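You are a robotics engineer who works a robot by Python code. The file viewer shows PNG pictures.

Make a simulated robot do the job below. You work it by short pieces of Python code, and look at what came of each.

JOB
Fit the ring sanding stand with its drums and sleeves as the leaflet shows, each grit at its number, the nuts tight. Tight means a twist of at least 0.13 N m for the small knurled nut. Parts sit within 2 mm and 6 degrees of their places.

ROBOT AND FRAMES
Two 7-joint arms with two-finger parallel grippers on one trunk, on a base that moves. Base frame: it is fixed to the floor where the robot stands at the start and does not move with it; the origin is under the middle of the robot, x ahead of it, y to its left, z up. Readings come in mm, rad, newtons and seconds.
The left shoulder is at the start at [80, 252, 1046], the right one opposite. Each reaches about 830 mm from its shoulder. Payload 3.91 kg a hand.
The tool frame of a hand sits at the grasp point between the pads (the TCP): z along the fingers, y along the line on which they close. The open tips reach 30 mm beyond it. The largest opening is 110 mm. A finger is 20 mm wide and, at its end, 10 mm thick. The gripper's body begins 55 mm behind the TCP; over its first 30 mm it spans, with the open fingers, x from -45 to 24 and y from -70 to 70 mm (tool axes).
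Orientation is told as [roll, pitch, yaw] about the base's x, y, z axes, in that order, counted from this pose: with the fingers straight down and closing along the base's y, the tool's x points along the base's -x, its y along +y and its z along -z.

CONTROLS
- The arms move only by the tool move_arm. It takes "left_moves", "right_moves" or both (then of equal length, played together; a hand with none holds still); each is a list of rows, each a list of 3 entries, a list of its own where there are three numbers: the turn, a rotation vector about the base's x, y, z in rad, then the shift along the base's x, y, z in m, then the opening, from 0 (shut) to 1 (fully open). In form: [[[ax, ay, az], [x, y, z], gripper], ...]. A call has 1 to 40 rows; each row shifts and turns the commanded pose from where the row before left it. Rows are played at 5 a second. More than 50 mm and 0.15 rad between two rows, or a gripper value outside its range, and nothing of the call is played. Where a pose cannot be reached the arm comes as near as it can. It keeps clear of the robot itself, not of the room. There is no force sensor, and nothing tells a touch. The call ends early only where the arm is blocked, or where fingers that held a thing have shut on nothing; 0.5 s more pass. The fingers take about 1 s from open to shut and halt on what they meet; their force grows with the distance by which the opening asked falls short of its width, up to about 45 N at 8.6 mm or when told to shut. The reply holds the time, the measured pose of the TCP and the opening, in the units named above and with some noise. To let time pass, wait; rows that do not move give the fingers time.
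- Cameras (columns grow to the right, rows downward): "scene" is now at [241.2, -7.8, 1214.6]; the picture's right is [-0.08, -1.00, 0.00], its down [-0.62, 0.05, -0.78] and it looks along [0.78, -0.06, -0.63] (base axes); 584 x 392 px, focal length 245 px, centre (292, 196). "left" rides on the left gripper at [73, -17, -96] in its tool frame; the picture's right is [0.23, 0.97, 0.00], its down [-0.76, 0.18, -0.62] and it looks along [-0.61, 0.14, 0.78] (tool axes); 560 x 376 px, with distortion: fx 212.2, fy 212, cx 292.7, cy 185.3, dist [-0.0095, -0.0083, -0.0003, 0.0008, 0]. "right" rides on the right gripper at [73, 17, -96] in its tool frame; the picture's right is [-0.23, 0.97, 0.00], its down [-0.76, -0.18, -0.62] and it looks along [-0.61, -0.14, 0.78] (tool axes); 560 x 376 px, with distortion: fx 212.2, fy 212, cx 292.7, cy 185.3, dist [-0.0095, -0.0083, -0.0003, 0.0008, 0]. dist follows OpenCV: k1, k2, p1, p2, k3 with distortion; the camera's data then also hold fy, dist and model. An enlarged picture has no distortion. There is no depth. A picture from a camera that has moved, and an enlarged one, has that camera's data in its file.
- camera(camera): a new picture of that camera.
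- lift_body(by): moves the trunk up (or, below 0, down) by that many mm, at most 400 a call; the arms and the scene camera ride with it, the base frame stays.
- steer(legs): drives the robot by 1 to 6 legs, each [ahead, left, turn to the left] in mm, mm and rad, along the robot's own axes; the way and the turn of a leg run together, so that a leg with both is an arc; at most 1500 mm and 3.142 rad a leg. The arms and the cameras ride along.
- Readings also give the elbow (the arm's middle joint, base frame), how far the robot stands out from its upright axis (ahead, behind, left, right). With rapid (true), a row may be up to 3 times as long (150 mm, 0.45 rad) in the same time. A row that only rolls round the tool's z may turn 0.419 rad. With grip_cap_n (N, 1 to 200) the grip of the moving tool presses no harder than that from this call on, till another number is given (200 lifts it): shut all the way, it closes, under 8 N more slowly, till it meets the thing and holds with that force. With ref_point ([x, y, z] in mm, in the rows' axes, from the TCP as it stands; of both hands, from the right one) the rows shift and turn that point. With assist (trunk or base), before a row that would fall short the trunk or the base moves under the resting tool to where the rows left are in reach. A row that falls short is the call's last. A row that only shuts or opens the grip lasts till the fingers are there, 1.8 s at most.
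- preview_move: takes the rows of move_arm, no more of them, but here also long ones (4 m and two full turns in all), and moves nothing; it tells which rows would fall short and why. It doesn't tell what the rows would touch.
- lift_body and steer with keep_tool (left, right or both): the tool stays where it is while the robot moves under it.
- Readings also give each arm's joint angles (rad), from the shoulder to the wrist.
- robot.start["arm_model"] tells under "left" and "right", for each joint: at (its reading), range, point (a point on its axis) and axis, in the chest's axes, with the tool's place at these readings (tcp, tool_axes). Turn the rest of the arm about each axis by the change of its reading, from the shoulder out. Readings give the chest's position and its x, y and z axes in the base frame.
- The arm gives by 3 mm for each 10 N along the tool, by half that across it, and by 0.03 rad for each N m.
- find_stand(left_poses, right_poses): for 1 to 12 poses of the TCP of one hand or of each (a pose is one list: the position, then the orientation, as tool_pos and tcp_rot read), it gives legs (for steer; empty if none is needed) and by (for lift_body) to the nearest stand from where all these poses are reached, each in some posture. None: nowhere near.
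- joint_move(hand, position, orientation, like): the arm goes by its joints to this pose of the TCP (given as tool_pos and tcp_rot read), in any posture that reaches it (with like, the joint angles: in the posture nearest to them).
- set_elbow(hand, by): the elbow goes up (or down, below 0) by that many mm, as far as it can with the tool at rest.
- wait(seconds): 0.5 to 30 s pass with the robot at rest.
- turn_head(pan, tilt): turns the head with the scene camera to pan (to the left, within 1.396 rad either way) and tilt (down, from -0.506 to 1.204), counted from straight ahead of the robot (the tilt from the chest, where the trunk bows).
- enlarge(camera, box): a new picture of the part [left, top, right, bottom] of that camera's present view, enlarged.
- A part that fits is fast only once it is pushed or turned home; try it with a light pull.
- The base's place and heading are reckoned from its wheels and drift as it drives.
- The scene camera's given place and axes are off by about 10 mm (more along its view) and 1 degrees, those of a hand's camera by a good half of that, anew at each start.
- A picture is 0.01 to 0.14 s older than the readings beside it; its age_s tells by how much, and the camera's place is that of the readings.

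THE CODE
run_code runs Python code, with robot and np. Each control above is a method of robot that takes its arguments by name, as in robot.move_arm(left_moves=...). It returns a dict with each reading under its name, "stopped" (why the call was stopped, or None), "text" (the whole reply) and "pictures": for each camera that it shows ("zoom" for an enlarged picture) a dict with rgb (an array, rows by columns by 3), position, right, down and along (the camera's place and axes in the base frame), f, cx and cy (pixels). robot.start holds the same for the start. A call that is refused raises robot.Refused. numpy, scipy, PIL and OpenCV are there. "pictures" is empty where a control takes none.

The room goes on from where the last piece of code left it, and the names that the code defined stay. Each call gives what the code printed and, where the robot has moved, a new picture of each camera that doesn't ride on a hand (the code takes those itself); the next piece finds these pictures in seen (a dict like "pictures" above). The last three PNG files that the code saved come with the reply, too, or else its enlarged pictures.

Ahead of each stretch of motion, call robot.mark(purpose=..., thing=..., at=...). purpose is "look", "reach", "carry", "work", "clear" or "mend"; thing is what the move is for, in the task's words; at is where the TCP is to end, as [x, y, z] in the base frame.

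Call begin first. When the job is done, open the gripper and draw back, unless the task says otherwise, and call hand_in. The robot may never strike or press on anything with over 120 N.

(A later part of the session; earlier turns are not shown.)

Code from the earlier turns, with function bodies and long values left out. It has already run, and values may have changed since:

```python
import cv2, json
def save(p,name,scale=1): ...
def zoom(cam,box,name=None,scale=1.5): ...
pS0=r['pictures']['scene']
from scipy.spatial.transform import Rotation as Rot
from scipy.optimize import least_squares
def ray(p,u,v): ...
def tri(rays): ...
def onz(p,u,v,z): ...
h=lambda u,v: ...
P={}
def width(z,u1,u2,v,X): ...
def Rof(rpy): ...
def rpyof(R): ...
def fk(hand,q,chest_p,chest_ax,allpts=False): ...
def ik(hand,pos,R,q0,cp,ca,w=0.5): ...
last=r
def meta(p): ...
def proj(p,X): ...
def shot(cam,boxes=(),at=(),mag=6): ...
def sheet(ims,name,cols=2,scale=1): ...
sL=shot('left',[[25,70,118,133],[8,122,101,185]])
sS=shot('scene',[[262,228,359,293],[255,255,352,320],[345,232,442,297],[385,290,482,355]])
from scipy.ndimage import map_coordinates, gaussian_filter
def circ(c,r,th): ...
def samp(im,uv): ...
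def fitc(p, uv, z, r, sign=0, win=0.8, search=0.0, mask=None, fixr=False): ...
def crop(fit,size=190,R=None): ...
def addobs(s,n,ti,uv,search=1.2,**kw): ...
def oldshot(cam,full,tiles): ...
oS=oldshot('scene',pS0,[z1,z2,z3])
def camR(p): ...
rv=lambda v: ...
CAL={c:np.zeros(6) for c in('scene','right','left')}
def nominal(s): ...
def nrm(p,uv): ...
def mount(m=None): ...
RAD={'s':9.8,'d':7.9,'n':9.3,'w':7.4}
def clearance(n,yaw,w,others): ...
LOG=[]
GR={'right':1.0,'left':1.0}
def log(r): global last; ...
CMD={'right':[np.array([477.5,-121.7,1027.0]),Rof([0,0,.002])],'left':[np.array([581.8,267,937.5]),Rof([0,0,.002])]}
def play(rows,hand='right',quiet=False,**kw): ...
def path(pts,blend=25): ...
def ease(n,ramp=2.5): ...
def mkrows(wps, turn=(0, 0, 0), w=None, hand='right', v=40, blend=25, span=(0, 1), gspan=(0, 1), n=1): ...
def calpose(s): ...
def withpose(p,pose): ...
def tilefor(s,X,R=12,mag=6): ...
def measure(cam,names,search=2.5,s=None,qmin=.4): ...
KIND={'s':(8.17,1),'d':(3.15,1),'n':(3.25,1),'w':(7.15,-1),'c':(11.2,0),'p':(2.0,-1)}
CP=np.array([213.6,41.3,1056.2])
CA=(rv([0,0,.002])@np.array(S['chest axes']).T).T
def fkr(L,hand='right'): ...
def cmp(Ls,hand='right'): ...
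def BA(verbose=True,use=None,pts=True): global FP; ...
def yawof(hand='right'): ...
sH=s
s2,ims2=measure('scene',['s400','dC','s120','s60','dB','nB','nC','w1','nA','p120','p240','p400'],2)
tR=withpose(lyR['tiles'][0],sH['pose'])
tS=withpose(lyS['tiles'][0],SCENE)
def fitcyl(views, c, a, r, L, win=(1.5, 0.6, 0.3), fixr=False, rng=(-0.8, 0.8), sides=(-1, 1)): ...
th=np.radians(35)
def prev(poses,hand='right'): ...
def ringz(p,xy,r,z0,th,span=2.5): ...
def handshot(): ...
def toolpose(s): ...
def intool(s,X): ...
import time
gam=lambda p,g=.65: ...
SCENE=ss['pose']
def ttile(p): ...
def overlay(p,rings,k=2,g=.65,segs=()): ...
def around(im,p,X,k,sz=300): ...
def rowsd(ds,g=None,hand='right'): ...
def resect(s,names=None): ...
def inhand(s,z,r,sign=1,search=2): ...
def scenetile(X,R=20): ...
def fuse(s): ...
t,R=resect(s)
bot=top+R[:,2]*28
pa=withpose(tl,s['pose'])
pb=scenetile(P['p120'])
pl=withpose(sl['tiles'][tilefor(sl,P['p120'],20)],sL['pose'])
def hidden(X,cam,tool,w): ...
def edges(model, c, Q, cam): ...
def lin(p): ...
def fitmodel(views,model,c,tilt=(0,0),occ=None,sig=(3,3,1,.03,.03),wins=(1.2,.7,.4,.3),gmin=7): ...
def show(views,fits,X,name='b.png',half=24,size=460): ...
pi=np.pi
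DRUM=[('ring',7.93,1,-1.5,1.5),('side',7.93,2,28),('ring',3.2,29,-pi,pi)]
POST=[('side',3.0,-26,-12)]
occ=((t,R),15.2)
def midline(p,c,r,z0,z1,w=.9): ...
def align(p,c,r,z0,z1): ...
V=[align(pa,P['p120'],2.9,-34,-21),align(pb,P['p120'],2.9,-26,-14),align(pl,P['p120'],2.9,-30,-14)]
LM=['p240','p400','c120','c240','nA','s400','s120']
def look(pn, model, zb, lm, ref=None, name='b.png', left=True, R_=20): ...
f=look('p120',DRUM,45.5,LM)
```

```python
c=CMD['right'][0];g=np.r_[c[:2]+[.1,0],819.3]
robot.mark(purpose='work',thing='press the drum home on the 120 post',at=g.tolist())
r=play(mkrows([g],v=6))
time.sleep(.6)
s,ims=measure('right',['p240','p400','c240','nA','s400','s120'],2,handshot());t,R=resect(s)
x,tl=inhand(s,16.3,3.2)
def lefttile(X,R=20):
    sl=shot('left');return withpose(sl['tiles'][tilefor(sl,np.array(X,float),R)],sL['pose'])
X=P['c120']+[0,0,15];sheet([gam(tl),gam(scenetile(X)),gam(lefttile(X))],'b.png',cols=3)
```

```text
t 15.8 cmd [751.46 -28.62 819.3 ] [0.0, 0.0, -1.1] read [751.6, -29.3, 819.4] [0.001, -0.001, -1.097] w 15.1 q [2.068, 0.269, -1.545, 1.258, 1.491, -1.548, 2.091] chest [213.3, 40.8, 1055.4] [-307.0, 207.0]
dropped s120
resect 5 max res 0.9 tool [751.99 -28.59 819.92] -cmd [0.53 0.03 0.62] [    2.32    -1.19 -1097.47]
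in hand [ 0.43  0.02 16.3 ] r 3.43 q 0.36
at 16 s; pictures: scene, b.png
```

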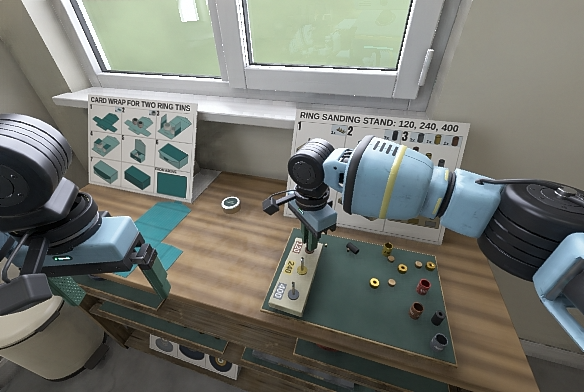

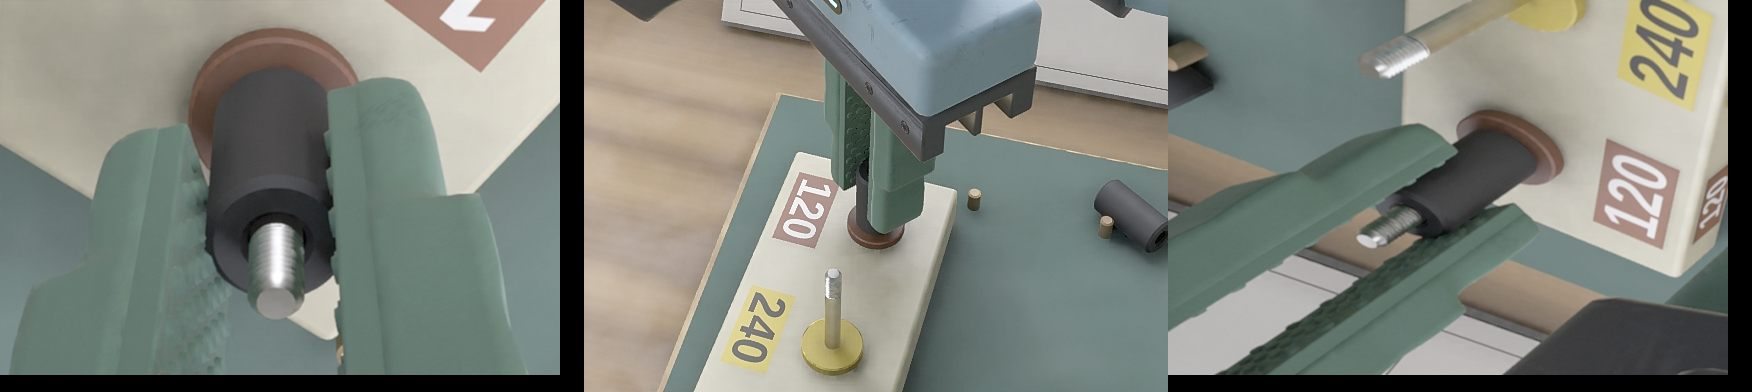

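```python
ZM=P['dC'][2]-29
c=CMD['right'][0].copy();g=np.r_[P['dC'][:2]-[.4,-.3],ZM+45.5]
robot.mark(purpose='clear',thing='drum on the 120 post',at=[c[0],c[1],821])
r=play(rowsd([[0,0,0],[0,0,.7],[0,0,1]],30/110),quiet=True);print(r['right_gripper_width'])
robot.mark(purpose='reach',thing='second drum',at=g.tolist())
r=play(mkrows([np.r_[c[:2],885],np.r_[g[:2],855],g],[0,0,-1.3-yawof()],v=45,blend=32,span=(.15,.8)))
time.sleep(.6)
s,ims=measure('right',['dC','s120','s60','s400','nB'],2,handshot());t,R=resect(s);print(intool(s,P['dC']))
save(s['full'],'a.png',1.5)
```

```text
29.8
t 19.8 cmd [ 575.   -248.39  796.07] [0.0, 0.0, -1.3] read [574.6, -249.1, 796.3] [-0.001, 0.0, -1.297] w 29.8 q [1.983, 1.133, -1.576, 2.173, 1.426, -1.482, 2.346] chest [212.7, 39.9, 1056.2] [-307.0, 207.0]
resect 5 max res 1.5 tool [ 574.93 -248.9   795.51] -cmd [-0.07 -0.51 -0.56] [   -1.77     1.67 -1297.11]
[ 0.05  0.54 15.93]
at 20 s; pictures: scene, a.png
```

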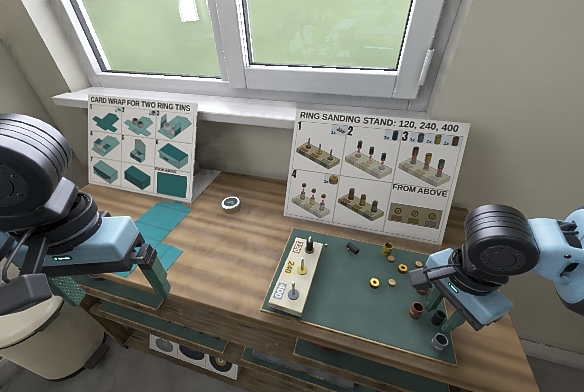

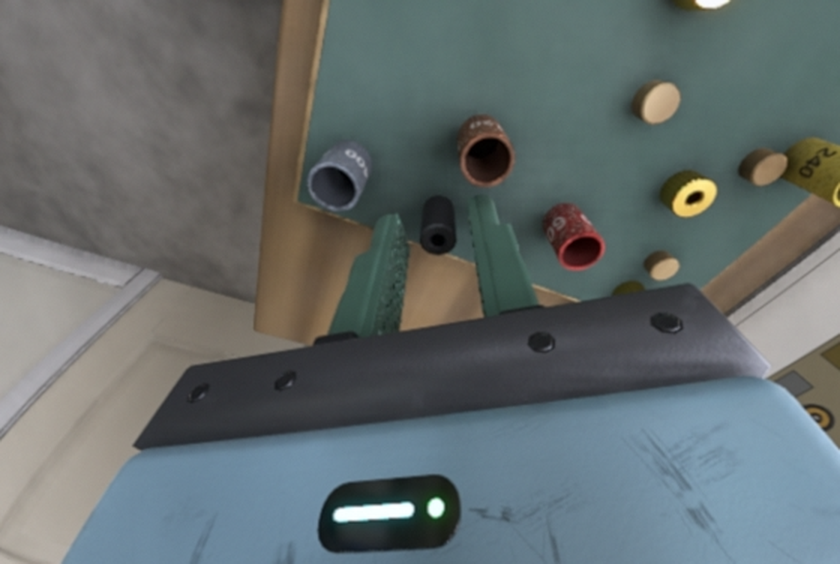

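```python
LEFT=sL['pose']
def calpose(s):
    if s['cam']=='scene': return SCENE
    if s['cam']=='left' and LEFT is not None: return LEFT
    if s.get('pose'): return s['pose']
    t,R=nominal(s);m=CAL[s['cam']];return t+R@m[3:],R@rv(m[:3]/1000)
def stand(names=('p120','p240','p400'),cams=('scene','left'),update=True,name='a.png',search=1.5):
    got={};I=[]
    for cam in cams:
        s,ims=measure(cam,names,search);I+=ims
        for n,f in s['obs'].items(): got.setdefault(n,[]).append(f['c']);print(cam,n,f['c']-P[n],'r %.2f q %.2f'%(f['r'],f['q']))
    sheet(I,name,cols=6)
    A=np.array([P[n][:2] for n in got for c in got[n]]);B=np.array([c[:2] for n in got for c in got[n]]);c0=P['p240'][:2].copy()
    T=lambda x,A:(A-c0)@rv([0,0,x[2]])[:2,:2].T+c0+x[:2]
    x=least_squares(lambda x:np.r_[(T(x,A)-B).ravel(),x[2]*.1],[0,0,0],loss='soft_l1',f_scale=.1).x;print('stand moved',x*[1,1,1000])
    if update:
        for k in('120','240','400'): P['p'+k][:2]=T(x,P['p'+k][:2]);P['c'+k][:2]=P['p'+k][:2]
stand()
r=play(rowsd([[0,0,0]],0.),grip_cap_n=25)
assert 14<r['right_gripper_width']<17
c=CMD['right'][0].copy();g=np.r_[P['p240'][:2]+[-.3,.3],864]
robot.mark(purpose='carry',thing='drum onto the 240 post',at=[g[0],g[1],820])
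r=play(mkrows([np.r_[c[:2],872],np.r_[g[:2],890],g],[0,0,-1.0-yawof()],v=45,blend=45,span=(.2,.85)))
f=look('p240',DRUM,45,['p400','c240','c400','s400','s120','nA'])
```

```text
scene p120 [ 0.29 -0.44  0.  ] r 2.07 q 0.90
scene p240 [ 0.22 -0.39  0.  ] r 2.05 q 1.00
scene p400 [ 0.01 -0.35  0.  ] r 2.04 q 0.99
left p120 [-0.37 -0.64  0.  ] r 2.08 q 0.89
left p240 [-0.46 -0.56  0.  ] r 2.07 q 0.94
left p400 [-0.58 -0.41  0.  ] r 2.08 q 0.84
stand moved [-0.17 -0.46 -1.42]
t 21.0 cmd [ 575.   -248.39  796.07] [0.0, 0.0, -1.3] read [574.6, -249.0, 796.8] [-0.001, 0.0, -1.297] w 15.1 q [1.984, 1.133, -1.574, 2.173, 1.426, -1.484, 2.346] chest [212.7, 39.9, 1056.2] [-307.0, 207.0]
t 23.5 cmd [696.47  -5.54 864.  ] [0.0, 0.0, -1.0] read [697.6, -5.2, 864.5] [-0.006, -0.002, -0.998] w 15.1 q [2.143, 0.3, -1.536, 1.496, 1.564, -1.607, 2.196] chest [213.6, 40.8, 1056.4] [-307.0, 207.0]
resect 6 max res 1.7 tool [697.28  -6.67 864.07] -cmd [ 0.81 -1.13  0.07] [  -5.93   -1.11 -999.4 ]
align [-0.09 -0.03  0.  ] r 2.84
align [ 0.05  0.39 -0.  ] r 2.87
align [ 0.01  0.01 -0.  ] r 2.86
OFFSET [ 0.58 -0.87  3.95] tilt [-4.68 -7.75] sd [0.03 0.03 0.05] in tool [-0.03  0.3  44.7 ] {(0, 0): (34, 0.13), (0, 1): (12, -0.01), (0, 2): (36, 0.01), (1, 0): (25, -0.04), (1, 1): (31, -0.02), (2, 0): (42, -0.04), (2, 1): (13, 0.03), (2, 2): (9, 0.05)}
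at 23 s; pictures: scene, a.png, b.png
```

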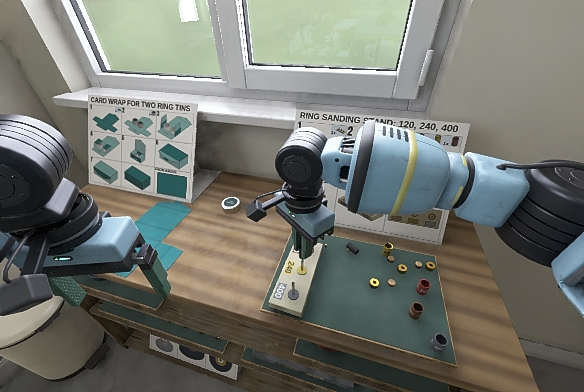

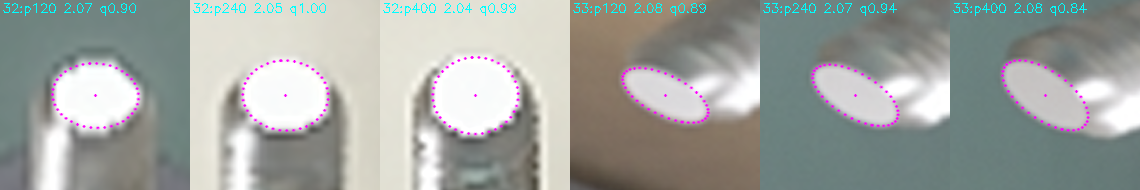

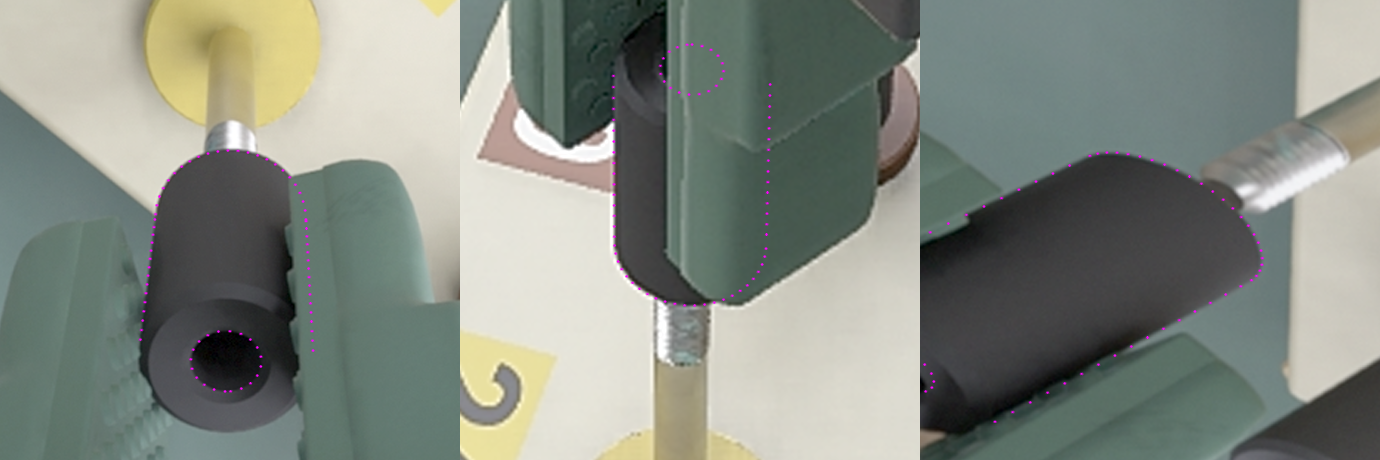

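```python
r=play(rowsd([[-.35,.5,-1.2],[-.2,.3,-1.8],[0,0,-1.8],[0,0,-1.5],[0,0,-1.2]]))
f=look('p240',DRUM,44.8,['p400','c240','c400','s400','s120','nA'])
```

```text
t 24.6 cmd [695.92  -4.74 856.5 ] [0.0, 0.0, -1.0] read [696.5, -5.3, 859.1] [-0.004, -0.002, -0.998] w 15.1 q [2.133, 0.298, -1.539, 1.496, 1.553, -1.6, 2.201] chest [213.3, 40.9, 1056.5] [-307.0, 207.0]
resect 6 max res 1.8 tool [696.22  -4.76 858.83] -cmd [ 0.3  -0.02  2.33] [  -3.27   -1.72 -999.8 ]
align [-0.02 -0.01  0.  ] r 2.86
align [ 0.04  0.36 -0.  ] r 2.88
align [-0. -0.  0.] r 2.85
OFFSET [-0.34  0.7  -1.89] tilt [-3.64 -8.07] sd [0.04 0.04 0.05] in tool [-0.35  0.12 45.3 ] {(0, 0): (34, 0.2), (0, 1): (11, 0.04), (0, 2): (40, 0.03), (1, 0): (24, -0.19), (1, 1): (31, -0.05), (2, 0): (45, -0.02), (2, 1): (13, 0.01), (2, 2): (9, -0.01)}
at 25 s; pictures: scene, b.png
```

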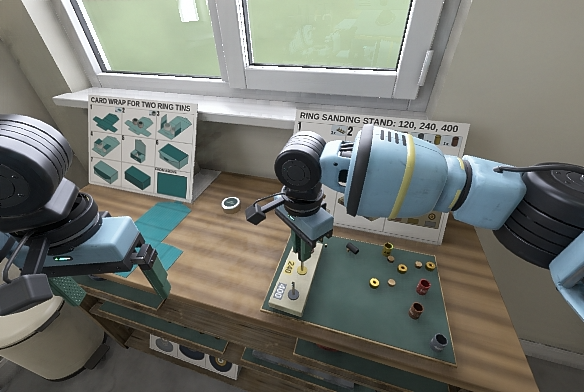

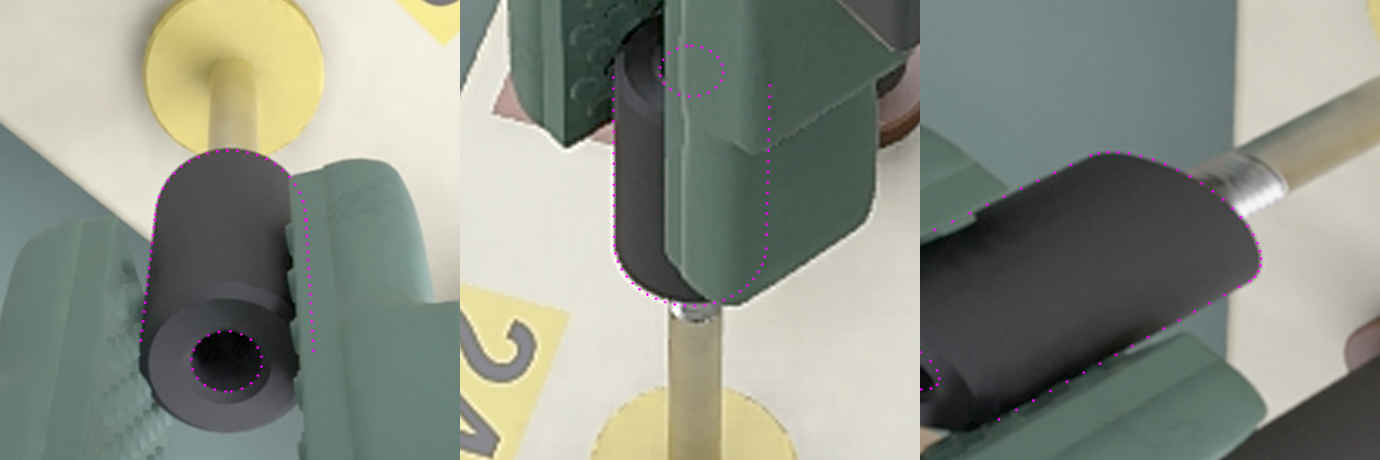

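```python
def rowst(ds,dyaw,g=None,hand='right'):
    dy=np.broadcast_to(dyaw,len(ds));return [[[0,0,float(a)],(np.array(d,float)/1000).tolist(),GR[hand] if g is None else g] for d,a in zip(ds,dy)]
robot.mark(purpose='work',thing='slide the drum home on the 240 post',at=[696.2,-5.2,819])
r=play(rowst([[.15,-.3,0],[.1,-.2,-.3],[0,0,-.7],[0,0,-1]],[.04,.06,.06,.04]))
f=look('p240',DRUM,45,['p400','c240','c400','s400','s120','nA']);cmp(LOG[-3:])
```

```text
t 25.8 cmd [696.17  -5.24 854.5 ] [0.0, 0.0, -0.8] read [696.2, -4.6, 854.4] [0.002, 0.0, -0.8] w 15.0 q [2.121, 0.304, -1.536, 1.504, 1.539, -1.592, 2.002] chest [213.7, 40.9, 1056.4] [-307.0, 207.0]
resect 6 max res 2.2 tool [696.32  -5.22 853.54] -cmd [ 0.15  0.02 -0.96] [   2.19   -0.64 -798.83]
align [-0.04 -0.02  0.  ] r 2.86
align [ 0.04  0.3  -0.  ] r 2.93
align [-0.22 -0.16  0.  ] r 2.86
OFFSET [ 0.01  0.31 -7.09] tilt [ -5.45 -12.35] sd [0.04 0.04 0.05] in tool [-0.51  0.02 45.21] {(0, 0): (15, 0.18), (0, 1): (11, 0.04), (0, 2): (37, 0.02), (1, 0): (30, -0.06), (1, 1): (31, -0.02), (1, 2): (14, -0.15), (2, 0): (44, 0.02), (2, 1): (15, 0.02), (2, 2): (10, 0.07)}
23.5 fk-cmd [ 0.35  0.28 -0.7 ] [-3.11  4.18  1.93] read-cmd [1.13 0.34 0.5 ] [-4.93  3.96  1.99]
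24.6 fk-cmd [0.9  0.38 1.13] [-3.46  2.26 -1.37] read-cmd [ 0.58 -0.56  2.6 ] [-3.85  2.28  2.  ]
25.8 fk-cmd [ 0.66  0.15 -1.43] [ 1.74 -2.82 -0.78] read-cmd [ 0.03  0.64 -0.1 ] [ 1.39 -1.43 -0.  ]
at 26 s; pictures: scene, b.png
```

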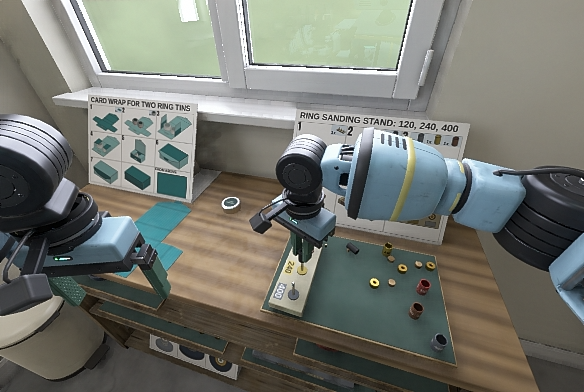

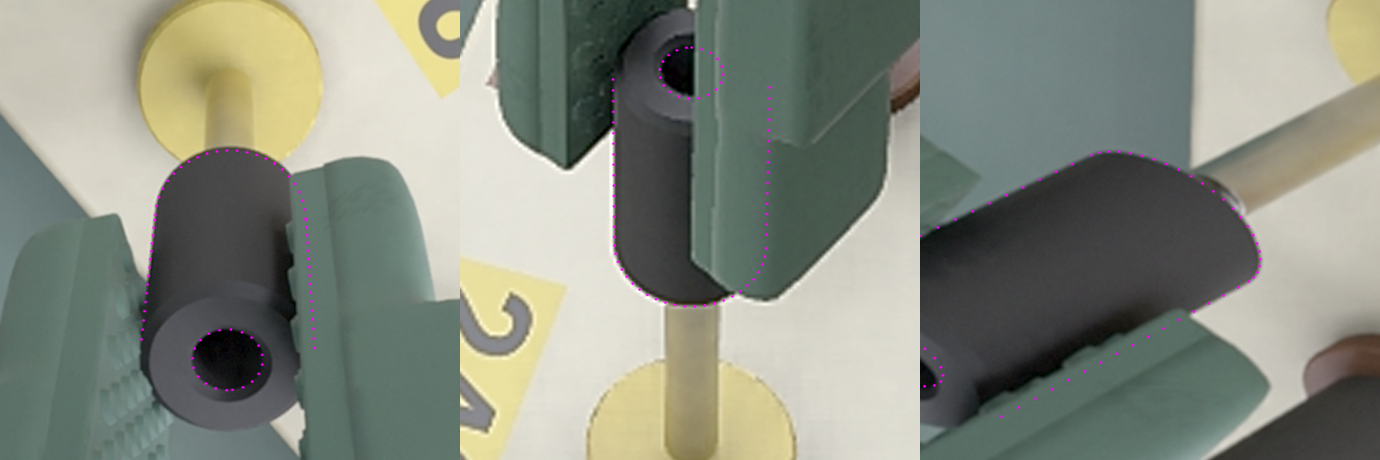

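```python
c=CMD['right'][0];g=np.r_[c[:2]+[.15,-.25],818.8]
r=play(mkrows([g],v=7))
time.sleep(.6)
s,ims=measure('right',['p400','c400','s400','s120'],2,handshot());t,R=resect(s)
X=P['c240']+[0,0,15]
dS=scenetile([747,-138,759]);dL=lefttile([747,-138,759],25)
sheet([gam(scenetile(X)),gam(lefttile(X))],'b.png',cols=2);save(dict(rgb=gam(dS)),'a.png',2);save(dict(rgb=gam(dL)),'c.png',2)
```

```text
t 27.5 cmd [696.32  -5.49 818.8 ] [0.0, 0.0, -0.8] read [696.9, -5.6, 820.4] [0.003, -0.002, -0.801] w 14.8 q [2.065, 0.302, -1.56, 1.497, 1.489, -1.548, 1.998] chest [213.6, 40.9, 1056.4] [-307.0, 207.0]
resect 4 max res 2.7 tool [696.49  -5.75 819.4 ] -cmd [ 0.17 -0.26  0.6 ] [   2.11   -0.54 -800.71]
at 27 s; pictures: scene, b.png, a.png, c.png
```

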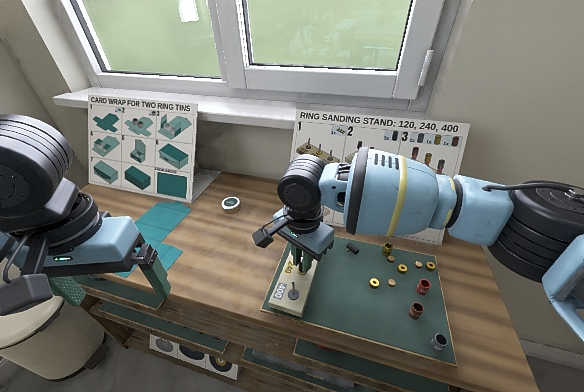

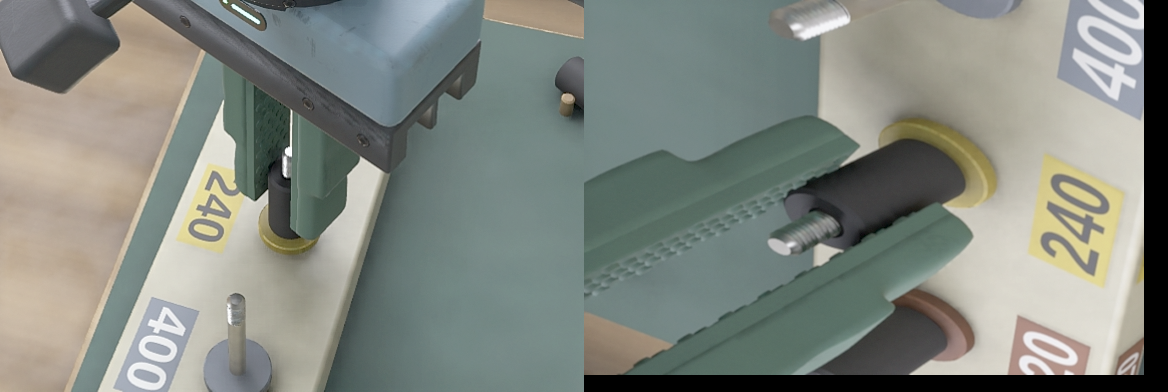

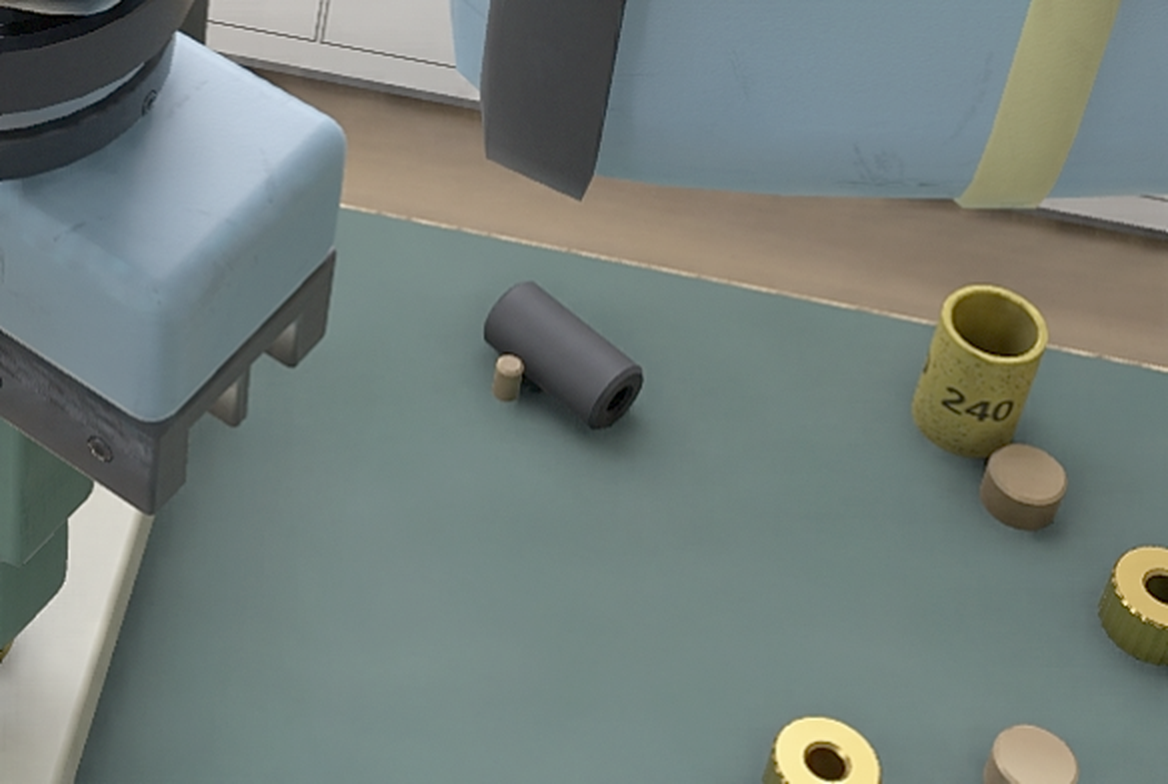

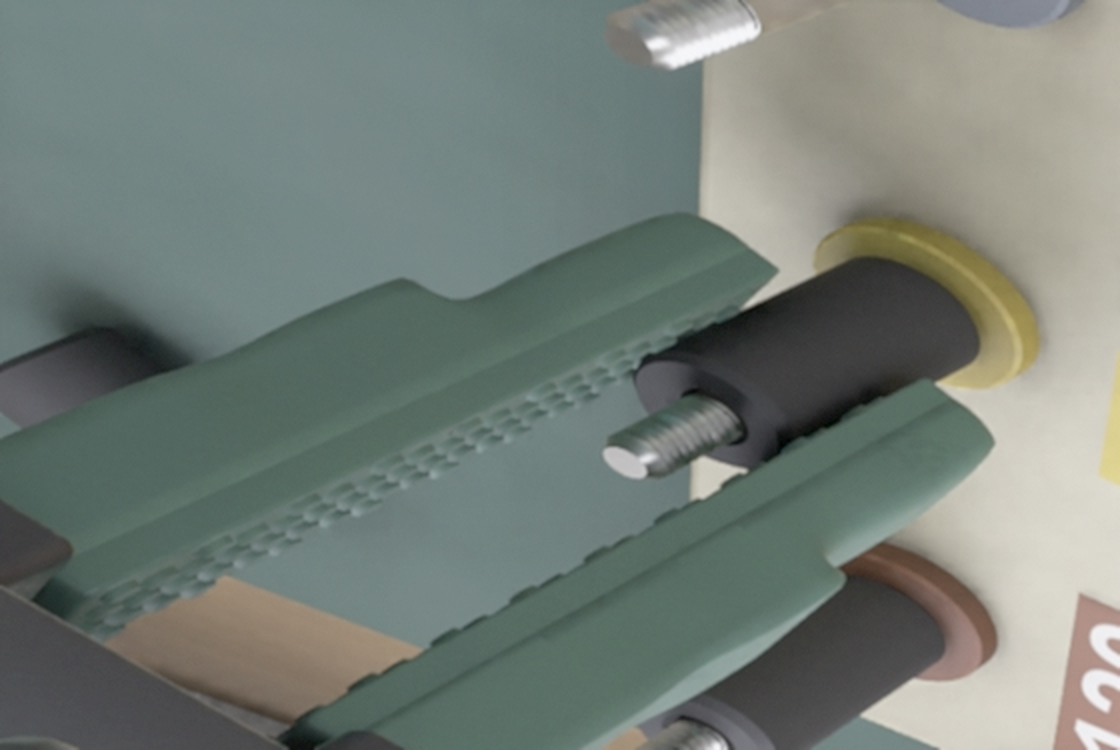

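```python
ZM=750.6
def fitlying(views,c,a,wins=(1.5,.7,.4,.3),occ=None):
    # fit in a frame whose z is the drum's axis (pointing to its near end) and whose x is up
    Qw=np.stack([[0,0,1.],np.cross(-a,[0,0,1.]),-a],1)
    vs=[withpose(p,((p['position']-c)@Qw,Qw.T@camR(p))) for p in views]
    model=[('ring',7.93,-14,-1.5,1.5),('side',7.93,-13,13),('ring',7.93,14,pi-1.5,pi+1.5)]
    if occ: occ=(((occ[0][0]-c)@Qw,Qw.T@occ[0][1]),occ[1])
    f=fitmodel(vs,model,np.zeros(3),sig=(.2,3,3,.1,.002),wins=wins,occ=occ);show(vs,[f],f['c'],'b.png');print(f['res'])
    return c+Qw@f['c'],-Qw@f['Q'][:,2]
e0=onz(dS,*h(620,397),ZM+7.93);e1=onz(dS,*h(510,312),ZM+7.93);a=(e1-e0)/np.linalg.norm(e1-e0)
dc,da=fitlying([dS],e0+15*a,a);print(dc,da,np.degrees(np.arctan2(da[1],da[0])))
peg=onz(dS,*h(510,364),ZM+8.6);print('peg',peg,onz(tS,*h(340,293),ZM+8.6),tri([ray(withpose(tR,sH['pose']),*h(865,143)),ray(withpose(tS,s2['pose']),*h(340,293))]))
dn=np.array([-da[1],da[0],0]);print('peg along, across',(peg-dc)@da,(peg-dc)@dn)
print('leaflet',[onz(withpose(sS['full'],SCENE),u,v,ZM-8) for u,v in((284,217),(441,245))])
ss=shot('scene');F=withpose(ss['full'],SCENE);F0=withpose(pS0,oS['pose'])
print('leaflet top left',tri([ray(withpose(sS['full'],SCENE),296.5,109),ray(F0,278.5,93.5)]),'bottom left',tri([ray(withpose(sS['full'],SCENE),284,216),ray(F0,269.5,186)]))
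```

```text
{(0, 0): (29, 0.02), (0, 1): (44, 0.04), (0, 2): (20, 0.12)}
[ 757.93 -137.09  758.58] [ 0.84  0.55 -0.  ] 33.1074953009164
peg [ 755.77 -125.76  759.2 ] [ 756.59 -126.11  759.2 ] (array([ 756.26, -125.52,  759.08]), [0.03903188763066499, 0.03903188763084055])
peg along, across 4.377895339169913 10.675556280946878
leaflet [array([902.44,  24.82, 742.6 ]), array([ 760.72, -369.  ,  742.6 ])]
leaflet top left (array([1014.55,  -23.31, 1016.54]), [0.6061020708798041, 0.6061020708798185]) bottom left (array([890.51,  24.63, 757.81]), [0.2454933338427131, 0.24549333384265049])
at 27 s; pictures: b.png
```

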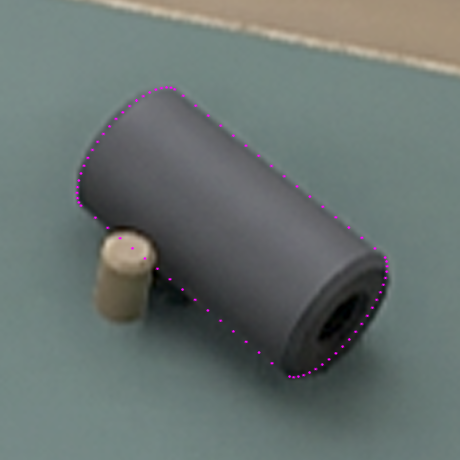

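```python
def boxpts(lo,hi,st=5):
    g=np.stack(np.meshgrid(*[np.linspace(a,b,max(2,int((b-a)/st)+1)) for a,b in zip(lo,hi)]),-1).reshape(-1,3)
    return g[(np.isclose(g,lo)|np.isclose(g,hi)).any(1)]
def handpts(w):
    F=np.r_[boxpts([-10,w/2,12],[10,w/2+10,30],3),boxpts([-10,w/2,-55],[10,w/2+16,12])]
    return dict(finger=np.r_[F,F*[1,-1,1]],body=boxpts([-47,-72,-125],[28,72,-55],8),cam=boxpts([52,-45,-145],[112,45,-78],8),wrist=boxpts([-55,-55,-245],[55,55,-125],12))
TOP={'120':1,'240':1,'400':0}
ON=['s400','s120','s240','s60','nA','nB','nC','w1','w2','w3']
def dist(X,skip=()):
    def cyl(c,r,z): return np.maximum(np.hypot(X[:,0]-c[0],X[:,1]-c[1])-r,X[:,2]-z).min()
    D={n:cyl(P[n],RAD[n[0]],P[n][2]+1) for n in ON}
    for k,v in TOP.items(): D['p'+k]=min(cyl(P['p'+k],9.5 if v==3 else 3,817),cyl(P['p'+k],[3,8,10,10][v],805))
    ax=(P['p120']-P['p400'])[:2];ax/=np.linalg.norm(ax);d=X[:,:2]-P['p240'][:2]
    D['stand']=np.max([np.abs(d@ax)-90,np.abs(d@[-ax[1],ax[0]]-7)-35,X[:,2]-771],0).min()
    D['mat']=(X[:,2]-ZM).min();D['leaflet']=(((825-X[:,:2]@[.94,-.34])+(X[:,2]-755)*.5)*.89).min()
    return sorted((round(float(v),1),k) for k,v in D.items() if k not in skip)
def check(rows,w,hand='right',skip=(),held=None,start=None):
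    p,R=[x.copy() for x in (start or CMD[hand])];H=handpts(w);best={}
    if held is not None: H['held']=held
    for i,(a,d,g) in enumerate(rows):
        for k in range(3):
            p=p+np.array(d)*1000/3;R=rv(np.array(a)/3)@R
            for n,X in H.items():
                for v,o in dist(X@R.T+p,skip): best[(n,o)]=min(best.get((n,o),(999,0)),(v,i))
    print(len(rows),'rows; nearest:',sorted((v,k) for k,v in best.items())[:6])
psi=np.arctan2(da[1],da[0]);R1=Rof([0,-th,psi]);tip=np.r_[(dc-2.0*da)[:2],ZM+7.4];T1=tip-30*R1[:,2]
c=CMD['right'][0].copy();g0=GR['right'];GR['right']=30/110
rows=mkrows([np.r_[c[:2],885],T1-R1[:,2]*75,T1-R1[:,2]*12],Rot.from_matrix(R1@CMD['right'][1].T).as_rotvec(),v=40,blend=30,span=(.14,.85));GR['right']=g0
check(rows,30);print(robot.preview_move(right_moves=rows)['text'],T1)
```

```text
16 rows; nearest: [((6.9, 0), ('finger', 'p240')), ((11.5, 15), ('cam', 's120')), ((11.5, 15), ('cam', 's60')), ((11.5, 15), ('finger', 'mat')), ((19.4, 15), ('finger', 's240')), ((19.8, 0), ('finger', 'stand'))]
every row is in reach [ 741.84 -147.58  782.57]
at 27 s; pictures: scene
```

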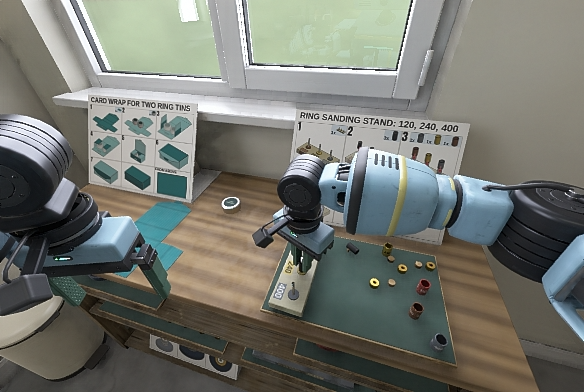

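```python
robot.mark(purpose='clear',thing='drum on the 240 post',at=[c[0],c[1],821])
r=play(rowsd([[0,0,0],[0,0,.7],[0,0,1]],30/110),quiet=True);print(r['right_gripper_width'])
rows=mkrows([np.r_[c[:2],885],T1-R1[:,2]*75,T1-R1[:,2]*12],Rot.from_matrix(R1@CMD['right'][1].T).as_rotvec(),v=40,blend=30,span=(.14,.85))
robot.mark(purpose='mend',thing='fallen drum',at=T1.tolist())
r=play(rows);time.sleep(.6)
s=handshot();save(s['full'],'a.png',1.5)
ti=tilefor(s,dc,26)
sheet([gam(s['tiles'][ti]),gam(scenetile(dc)),gam(lefttile(dc)),gam(scenetile([625,-215,790],50))],'b.png',cols=2)
```

```text
29.7
t 32.2 cmd [ 736.08 -151.34  792.4 ] [-0.0, -0.611, 0.578] read [735.7, -152.4, 792.3] [0.001, -0.608, 0.573] w 29.7 q [1.988, 0.894, -1.655, 1.883, 1.086, -0.866, 0.578] chest [213.3, 41.1, 1055.1] [-307.0, 207.0]
at 32 s; pictures: scene, a.png, b.png
```

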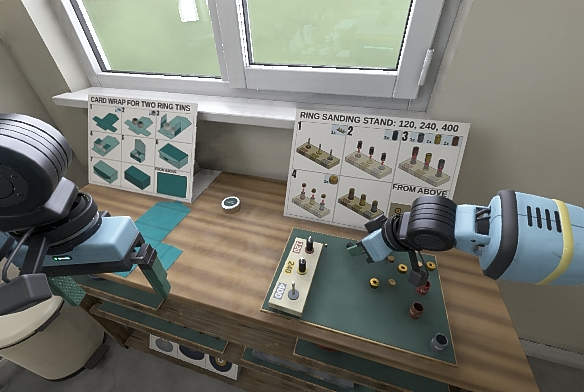

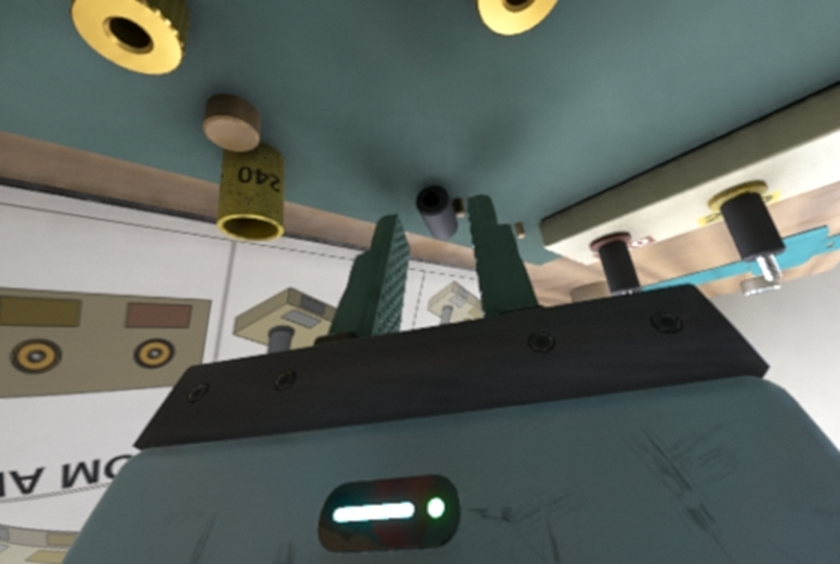

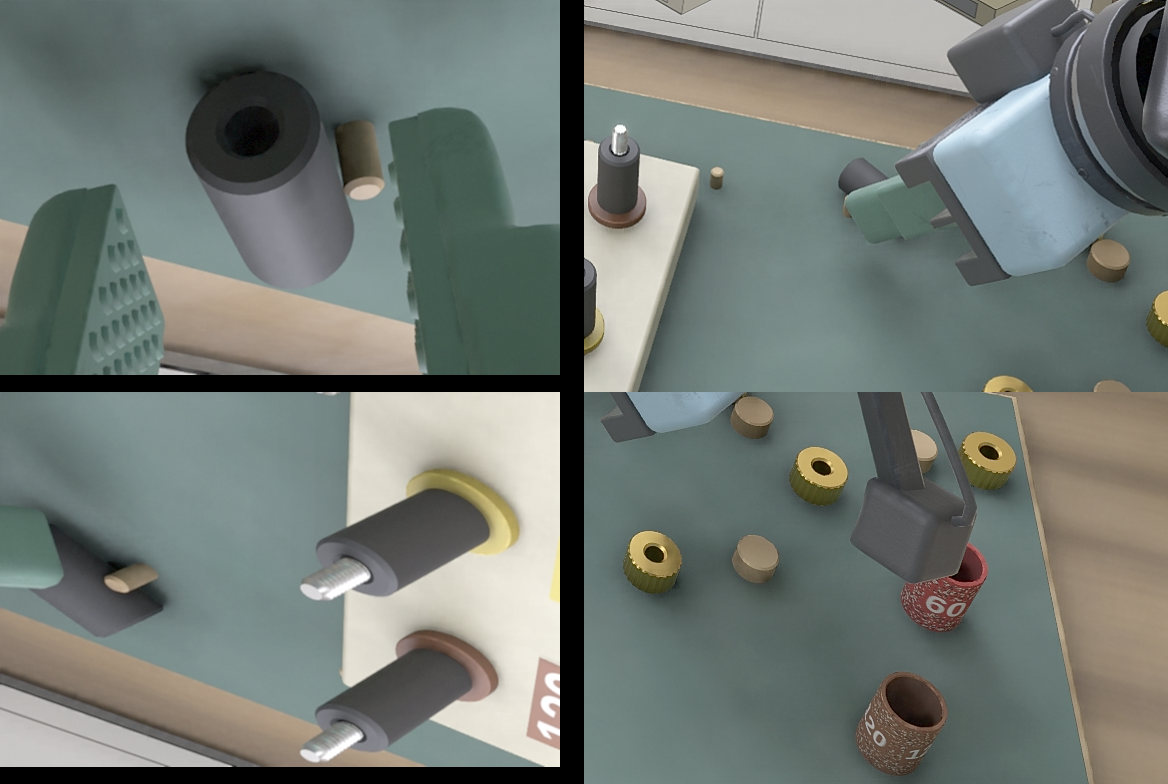

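```python
P['g2']=np.array([756.26,-125.52,759.08]);KIND['g']=(1.95,-1)
tile0=s['tiles'][ti]
s,ims=measure('right',['g2','nB','s240','w2'],1.6,s);sheet(ims,'a.png',cols=4);t,R=resect(s);cmp(LOG[-1:])
pa=withpose(tile0,s['pose'])
def fitlying2(views,c,a,occ):
    Qw=np.stack([[0,0,1.],np.cross(-a,[0,0,1.]),-a],1)
    vs=[withpose(p,((p['position']-c)@Qw,Qw.T@camR(p))) for p in views]
    model=[('ring',7.93,-14,-1.3,1.3),('side',7.93,-13,13),('ring',7.93,14,pi-1.5,pi+1.5),('ring',3.2,14,-pi,pi)]
    f=fitmodel(vs,model,np.zeros(3),sig=(.5,3,3,.1,.002));show(vs,[f],f['c'],'b.png');print(f['res'])
    return c+Qw@f['c'],-Qw@f['Q'][:,2]
dc2,da2=fitlying2([pa,dS],dc,da,None);print(dc2,dc2-dc,np.degrees(np.arctan2(da2[1],da2[0])))
print('drum in tool',(dc2-t)@R,da2@R,'peg near top edge in tool',(P['g2']-2.4*da-t)@R,'low corner above mat',(t+R@[10,0,30])[2]-(dc2[2]-7.93))
```

```text
resect 4 max res 1.3 tool [ 736.37 -151.39  792.96] -cmd [ 0.29 -0.05  0.55] [   0.07 -607.    574.57]
32.2 fk-cmd [ 0.46 -0.78  0.5 ] [-1.35  3.24 -4.57] read-cmd [-0.38 -1.06 -0.1 ] [-0.87  2.85 -4.26]
{(0, 0): (29, 0.02), (0, 1): (52, 0.06), (0, 2): (35, 0.0), (0, 3): (29, 0.03), (1, 0): (17, 0.2), (1, 1): (44, 0.01), (1, 2): (25, -0.0), (1, 3): (11, -0.04)}
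[ 757.7  -137.28  758.58] [-0.23 -0.19 -0.  ] 33.087823118350784
drum in tool [-1.39  0.25 42.83] [-0.82  0.    0.57] peg near top edge in tool [-3.97 10.89 44.  ] low corner above mat 11.96656485400888
at 32 s; pictures: a.png, b.png
```

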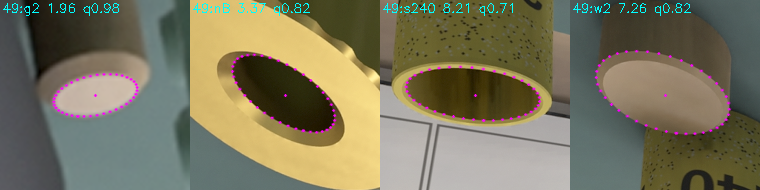

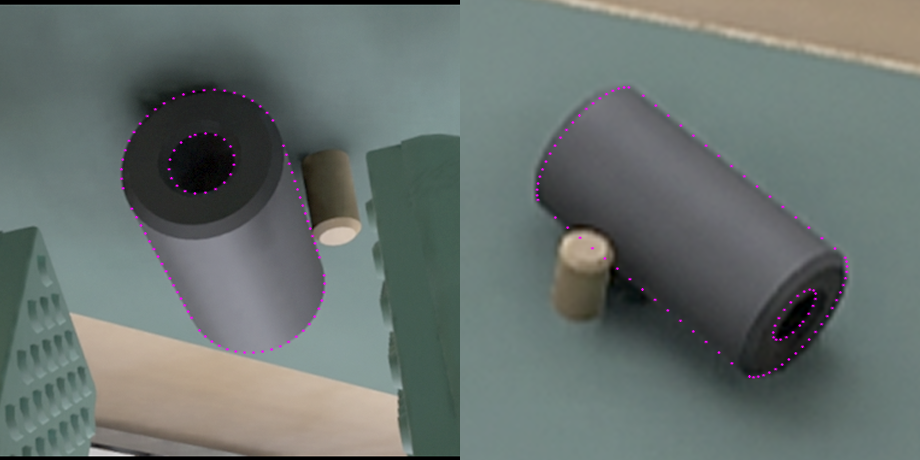

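```python
r=play(mkrows([CMD['right'][0]+R1[:,2]*12],v=5));time.sleep(.6)
s,ims=measure('right',['g2','nB','s240','w2'],1.6,handshot());t,R=resect(s)
pz=((P['g2']-2.4*da-t)@R)[2];low=(t+R@[10,0,30])[2]-(dc2[2]-7.93);print('drum in tool',(dc2-t)@R,'peg z',pz,'low',low)
assert pz>30.9 and low>.4 and abs(((dc2-t)@R)[1])<1.2
r=play(rowsd([[0,0,0]],0.),grip_cap_n=35);time.sleep(.6)
s,ims=measure('right',['nB','s240','w2'],1.6,handshot());t,R=resect(s)
s['tiles']=[];pa=s['tiles'][tilefor(s,dc,24)];save(dict(rgb=gam(pa)),'a.png',1.6)
dc3,da3=fitlying2([pa],dc2,da2,None);print(dc3-dc2,da3-da2)
HC=(dc2-t)@R;HA=da2@R;print(HC,HA)
```

```text
t 33.3 cmd [ 741.84 -147.58  782.57] [-0.0, -0.611, 0.578] read [741.7, -147.0, 781.9] [0.002, -0.61, 0.575] w 29.7 q [1.983, 0.867, -1.677, 1.848, 1.073, -0.838, 0.585] chest [214.0, 41.4, 1056.7] [-307.0, 207.0]
resect 4 max res 1.7 tool [ 742.2  -147.55  782.54] -cmd [ 0.35  0.03 -0.04] [   0.08 -607.76  575.73]
drum in tool [-1.58  0.17 30.29] peg z 31.470928800464957 low 1.5518550838590954
t 34.2 cmd [ 741.84 -147.58  782.57] [-0.0, -0.611, 0.578] read [741.7, -146.9, 781.9] [0.002, -0.61, 0.575] w 15.1 q [1.983, 0.867, -1.677, 1.848, 1.073, -0.838, 0.585] chest [214.0, 41.4, 1056.7] [-307.0, 207.0]
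resect 3 max res 0.7 tool [ 742.22 -147.46  782.72] -cmd [0.38 0.12 0.15] [   1.99 -609.36  573.94]
{(0, 0): (23, -0.0), (0, 1): (32, -0.0), (0, 2): (18, -0.01), (0, 3): (29, 0.02)}
[-0.33 -0.22  0.13] [ 0. -0.  0.]
[-1.37  0.09 30.4 ] [-0.82  0.    0.57]
at 34 s; pictures: scene, a.png, b.png
```

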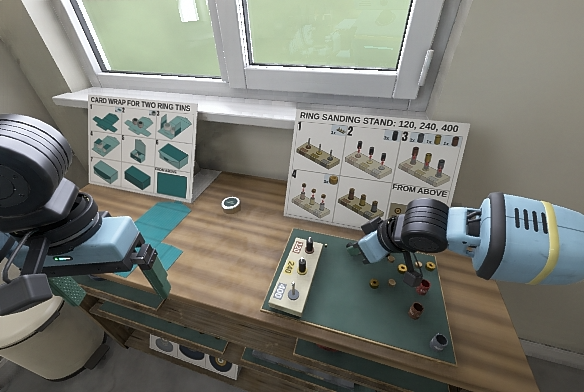

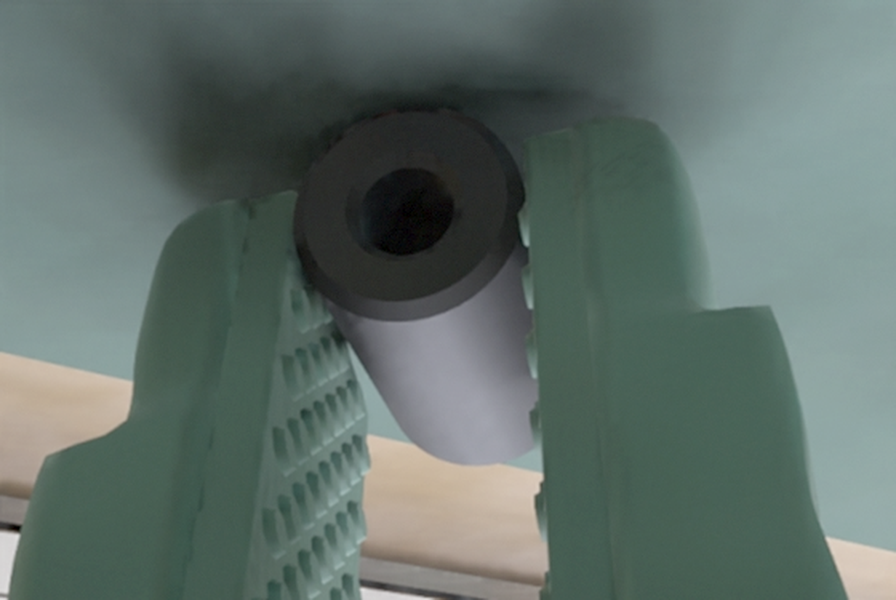

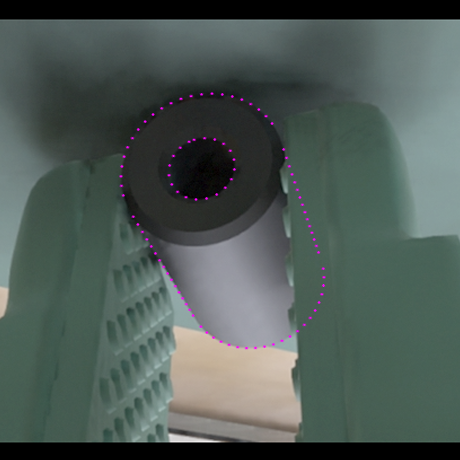

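```python
stand()
HC=(dc3-t)@R;HB=HC+15*HA
tilt2=np.arctan2(-HA[0],HA[2]);R2=Rof([0,tilt2,-1.6]);print(tilt2,R2@HA)
T2=P['p400']+[0,0,5.5]-R2@HB
c=CMD['right'][0].copy()
rows=mkrows([c+[0,0,75],(c+T2)/2*[1,1,0]+[-10,-15,885],T2+[0,0,30],T2],Rot.from_matrix(R2@CMD['right'][1].T).as_rotvec(),v=35,blend=30,span=(.07,.9))
held=np.array([HC+HA*a+np.cross(HA,[0,1,0])*b+[0,y,0] for a in(-15,15) for b in(-8,8) for y in(-8,8)])
check(rows,15,held=held);print(robot.preview_move(right_moves=rows)['text'],T2)
p_,R_=[x.copy() for x in CMD['right']];q=np.array(last['right_joint angles'])
for i,(a,d,g) in enumerate(rows):
    p_=p_+np.array(d)*1000;R_=rv(a)@R_;q,e=ik('right',p_,R_,q,CP,CA)
    if i%4==0: print(i,p_,q,fk('right',q,CP,CA,True)[2][[3,5]].ravel())
```

```text
scene p120 [-0.06  0.26  0.  ] r 2.13 q 0.96
scene p240 [-0.09  0.23  0.  ] r 2.07 q 1.00
scene p400 [0.03 0.13 0.  ] r 2.07 q 1.00
left p120 [-0.2   0.08  0.  ] r 2.09 q 0.89
left p240 [-0.21  0.06  0.  ] r 2.07 q 0.91
left p400 [-0.32 -0.03  0.  ] r 2.06 q 0.88
stand moved [-0.15  0.12  0.99]
0.9628081389744653 [ 0. -0. -1.]
22 rows; nearest: [((1.3, 0), ('held', 'mat')), ((3.0, 0), ('finger', 'mat')), ((3.1, 0), ('cam', 's60')), ((8.3, 20), ('held', 'p400')), ((10.9, 0), ('cam', 's120')), ((11.7, 21), ('finger', 'p400'))]
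every row is in reach [640.65  -6.14 854.02]
0 [ 741.84 -147.58  786.7 ] [ 1.99  0.87 -1.67  1.86  1.08 -0.84  0.58] [ 464.74 -445.72 1004.22  650.63 -207.14  942.36]
4 [ 741.16 -146.95  837.53] [ 2.08  0.85 -1.6   1.79  1.41 -1.02  0.74] [ 472.73 -440.51 1027.95  676.21 -209.52 1004.75]
8 [ 713.3  -121.34  870.49] [ 2.11  0.82 -1.53  1.76  1.7  -1.14  1.16] [ 480.27 -432.79 1036.11  686.22 -202.85 1039.96]
12 [678.69 -83.23 883.65] [ 2.05  0.82 -1.46  1.8   1.88 -1.1   1.65] [ 480.01 -432.27 1024.12  676.93 -194.89 1037.36]
16 [654.61 -35.62 884.36] [ 1.95  0.81 -1.41  1.87  1.95 -0.91  2.18] [ 478.52 -430.01  998.52  657.08 -178.44 1009.63]
20 [640.65  -6.14 858.15] [ 1.85  0.79 -1.43  1.92  1.88 -0.73  2.48] [ 475.95 -425.89  972.84  636.13 -162.07  966.61]
at 34 s; pictures: scene, a.png
```

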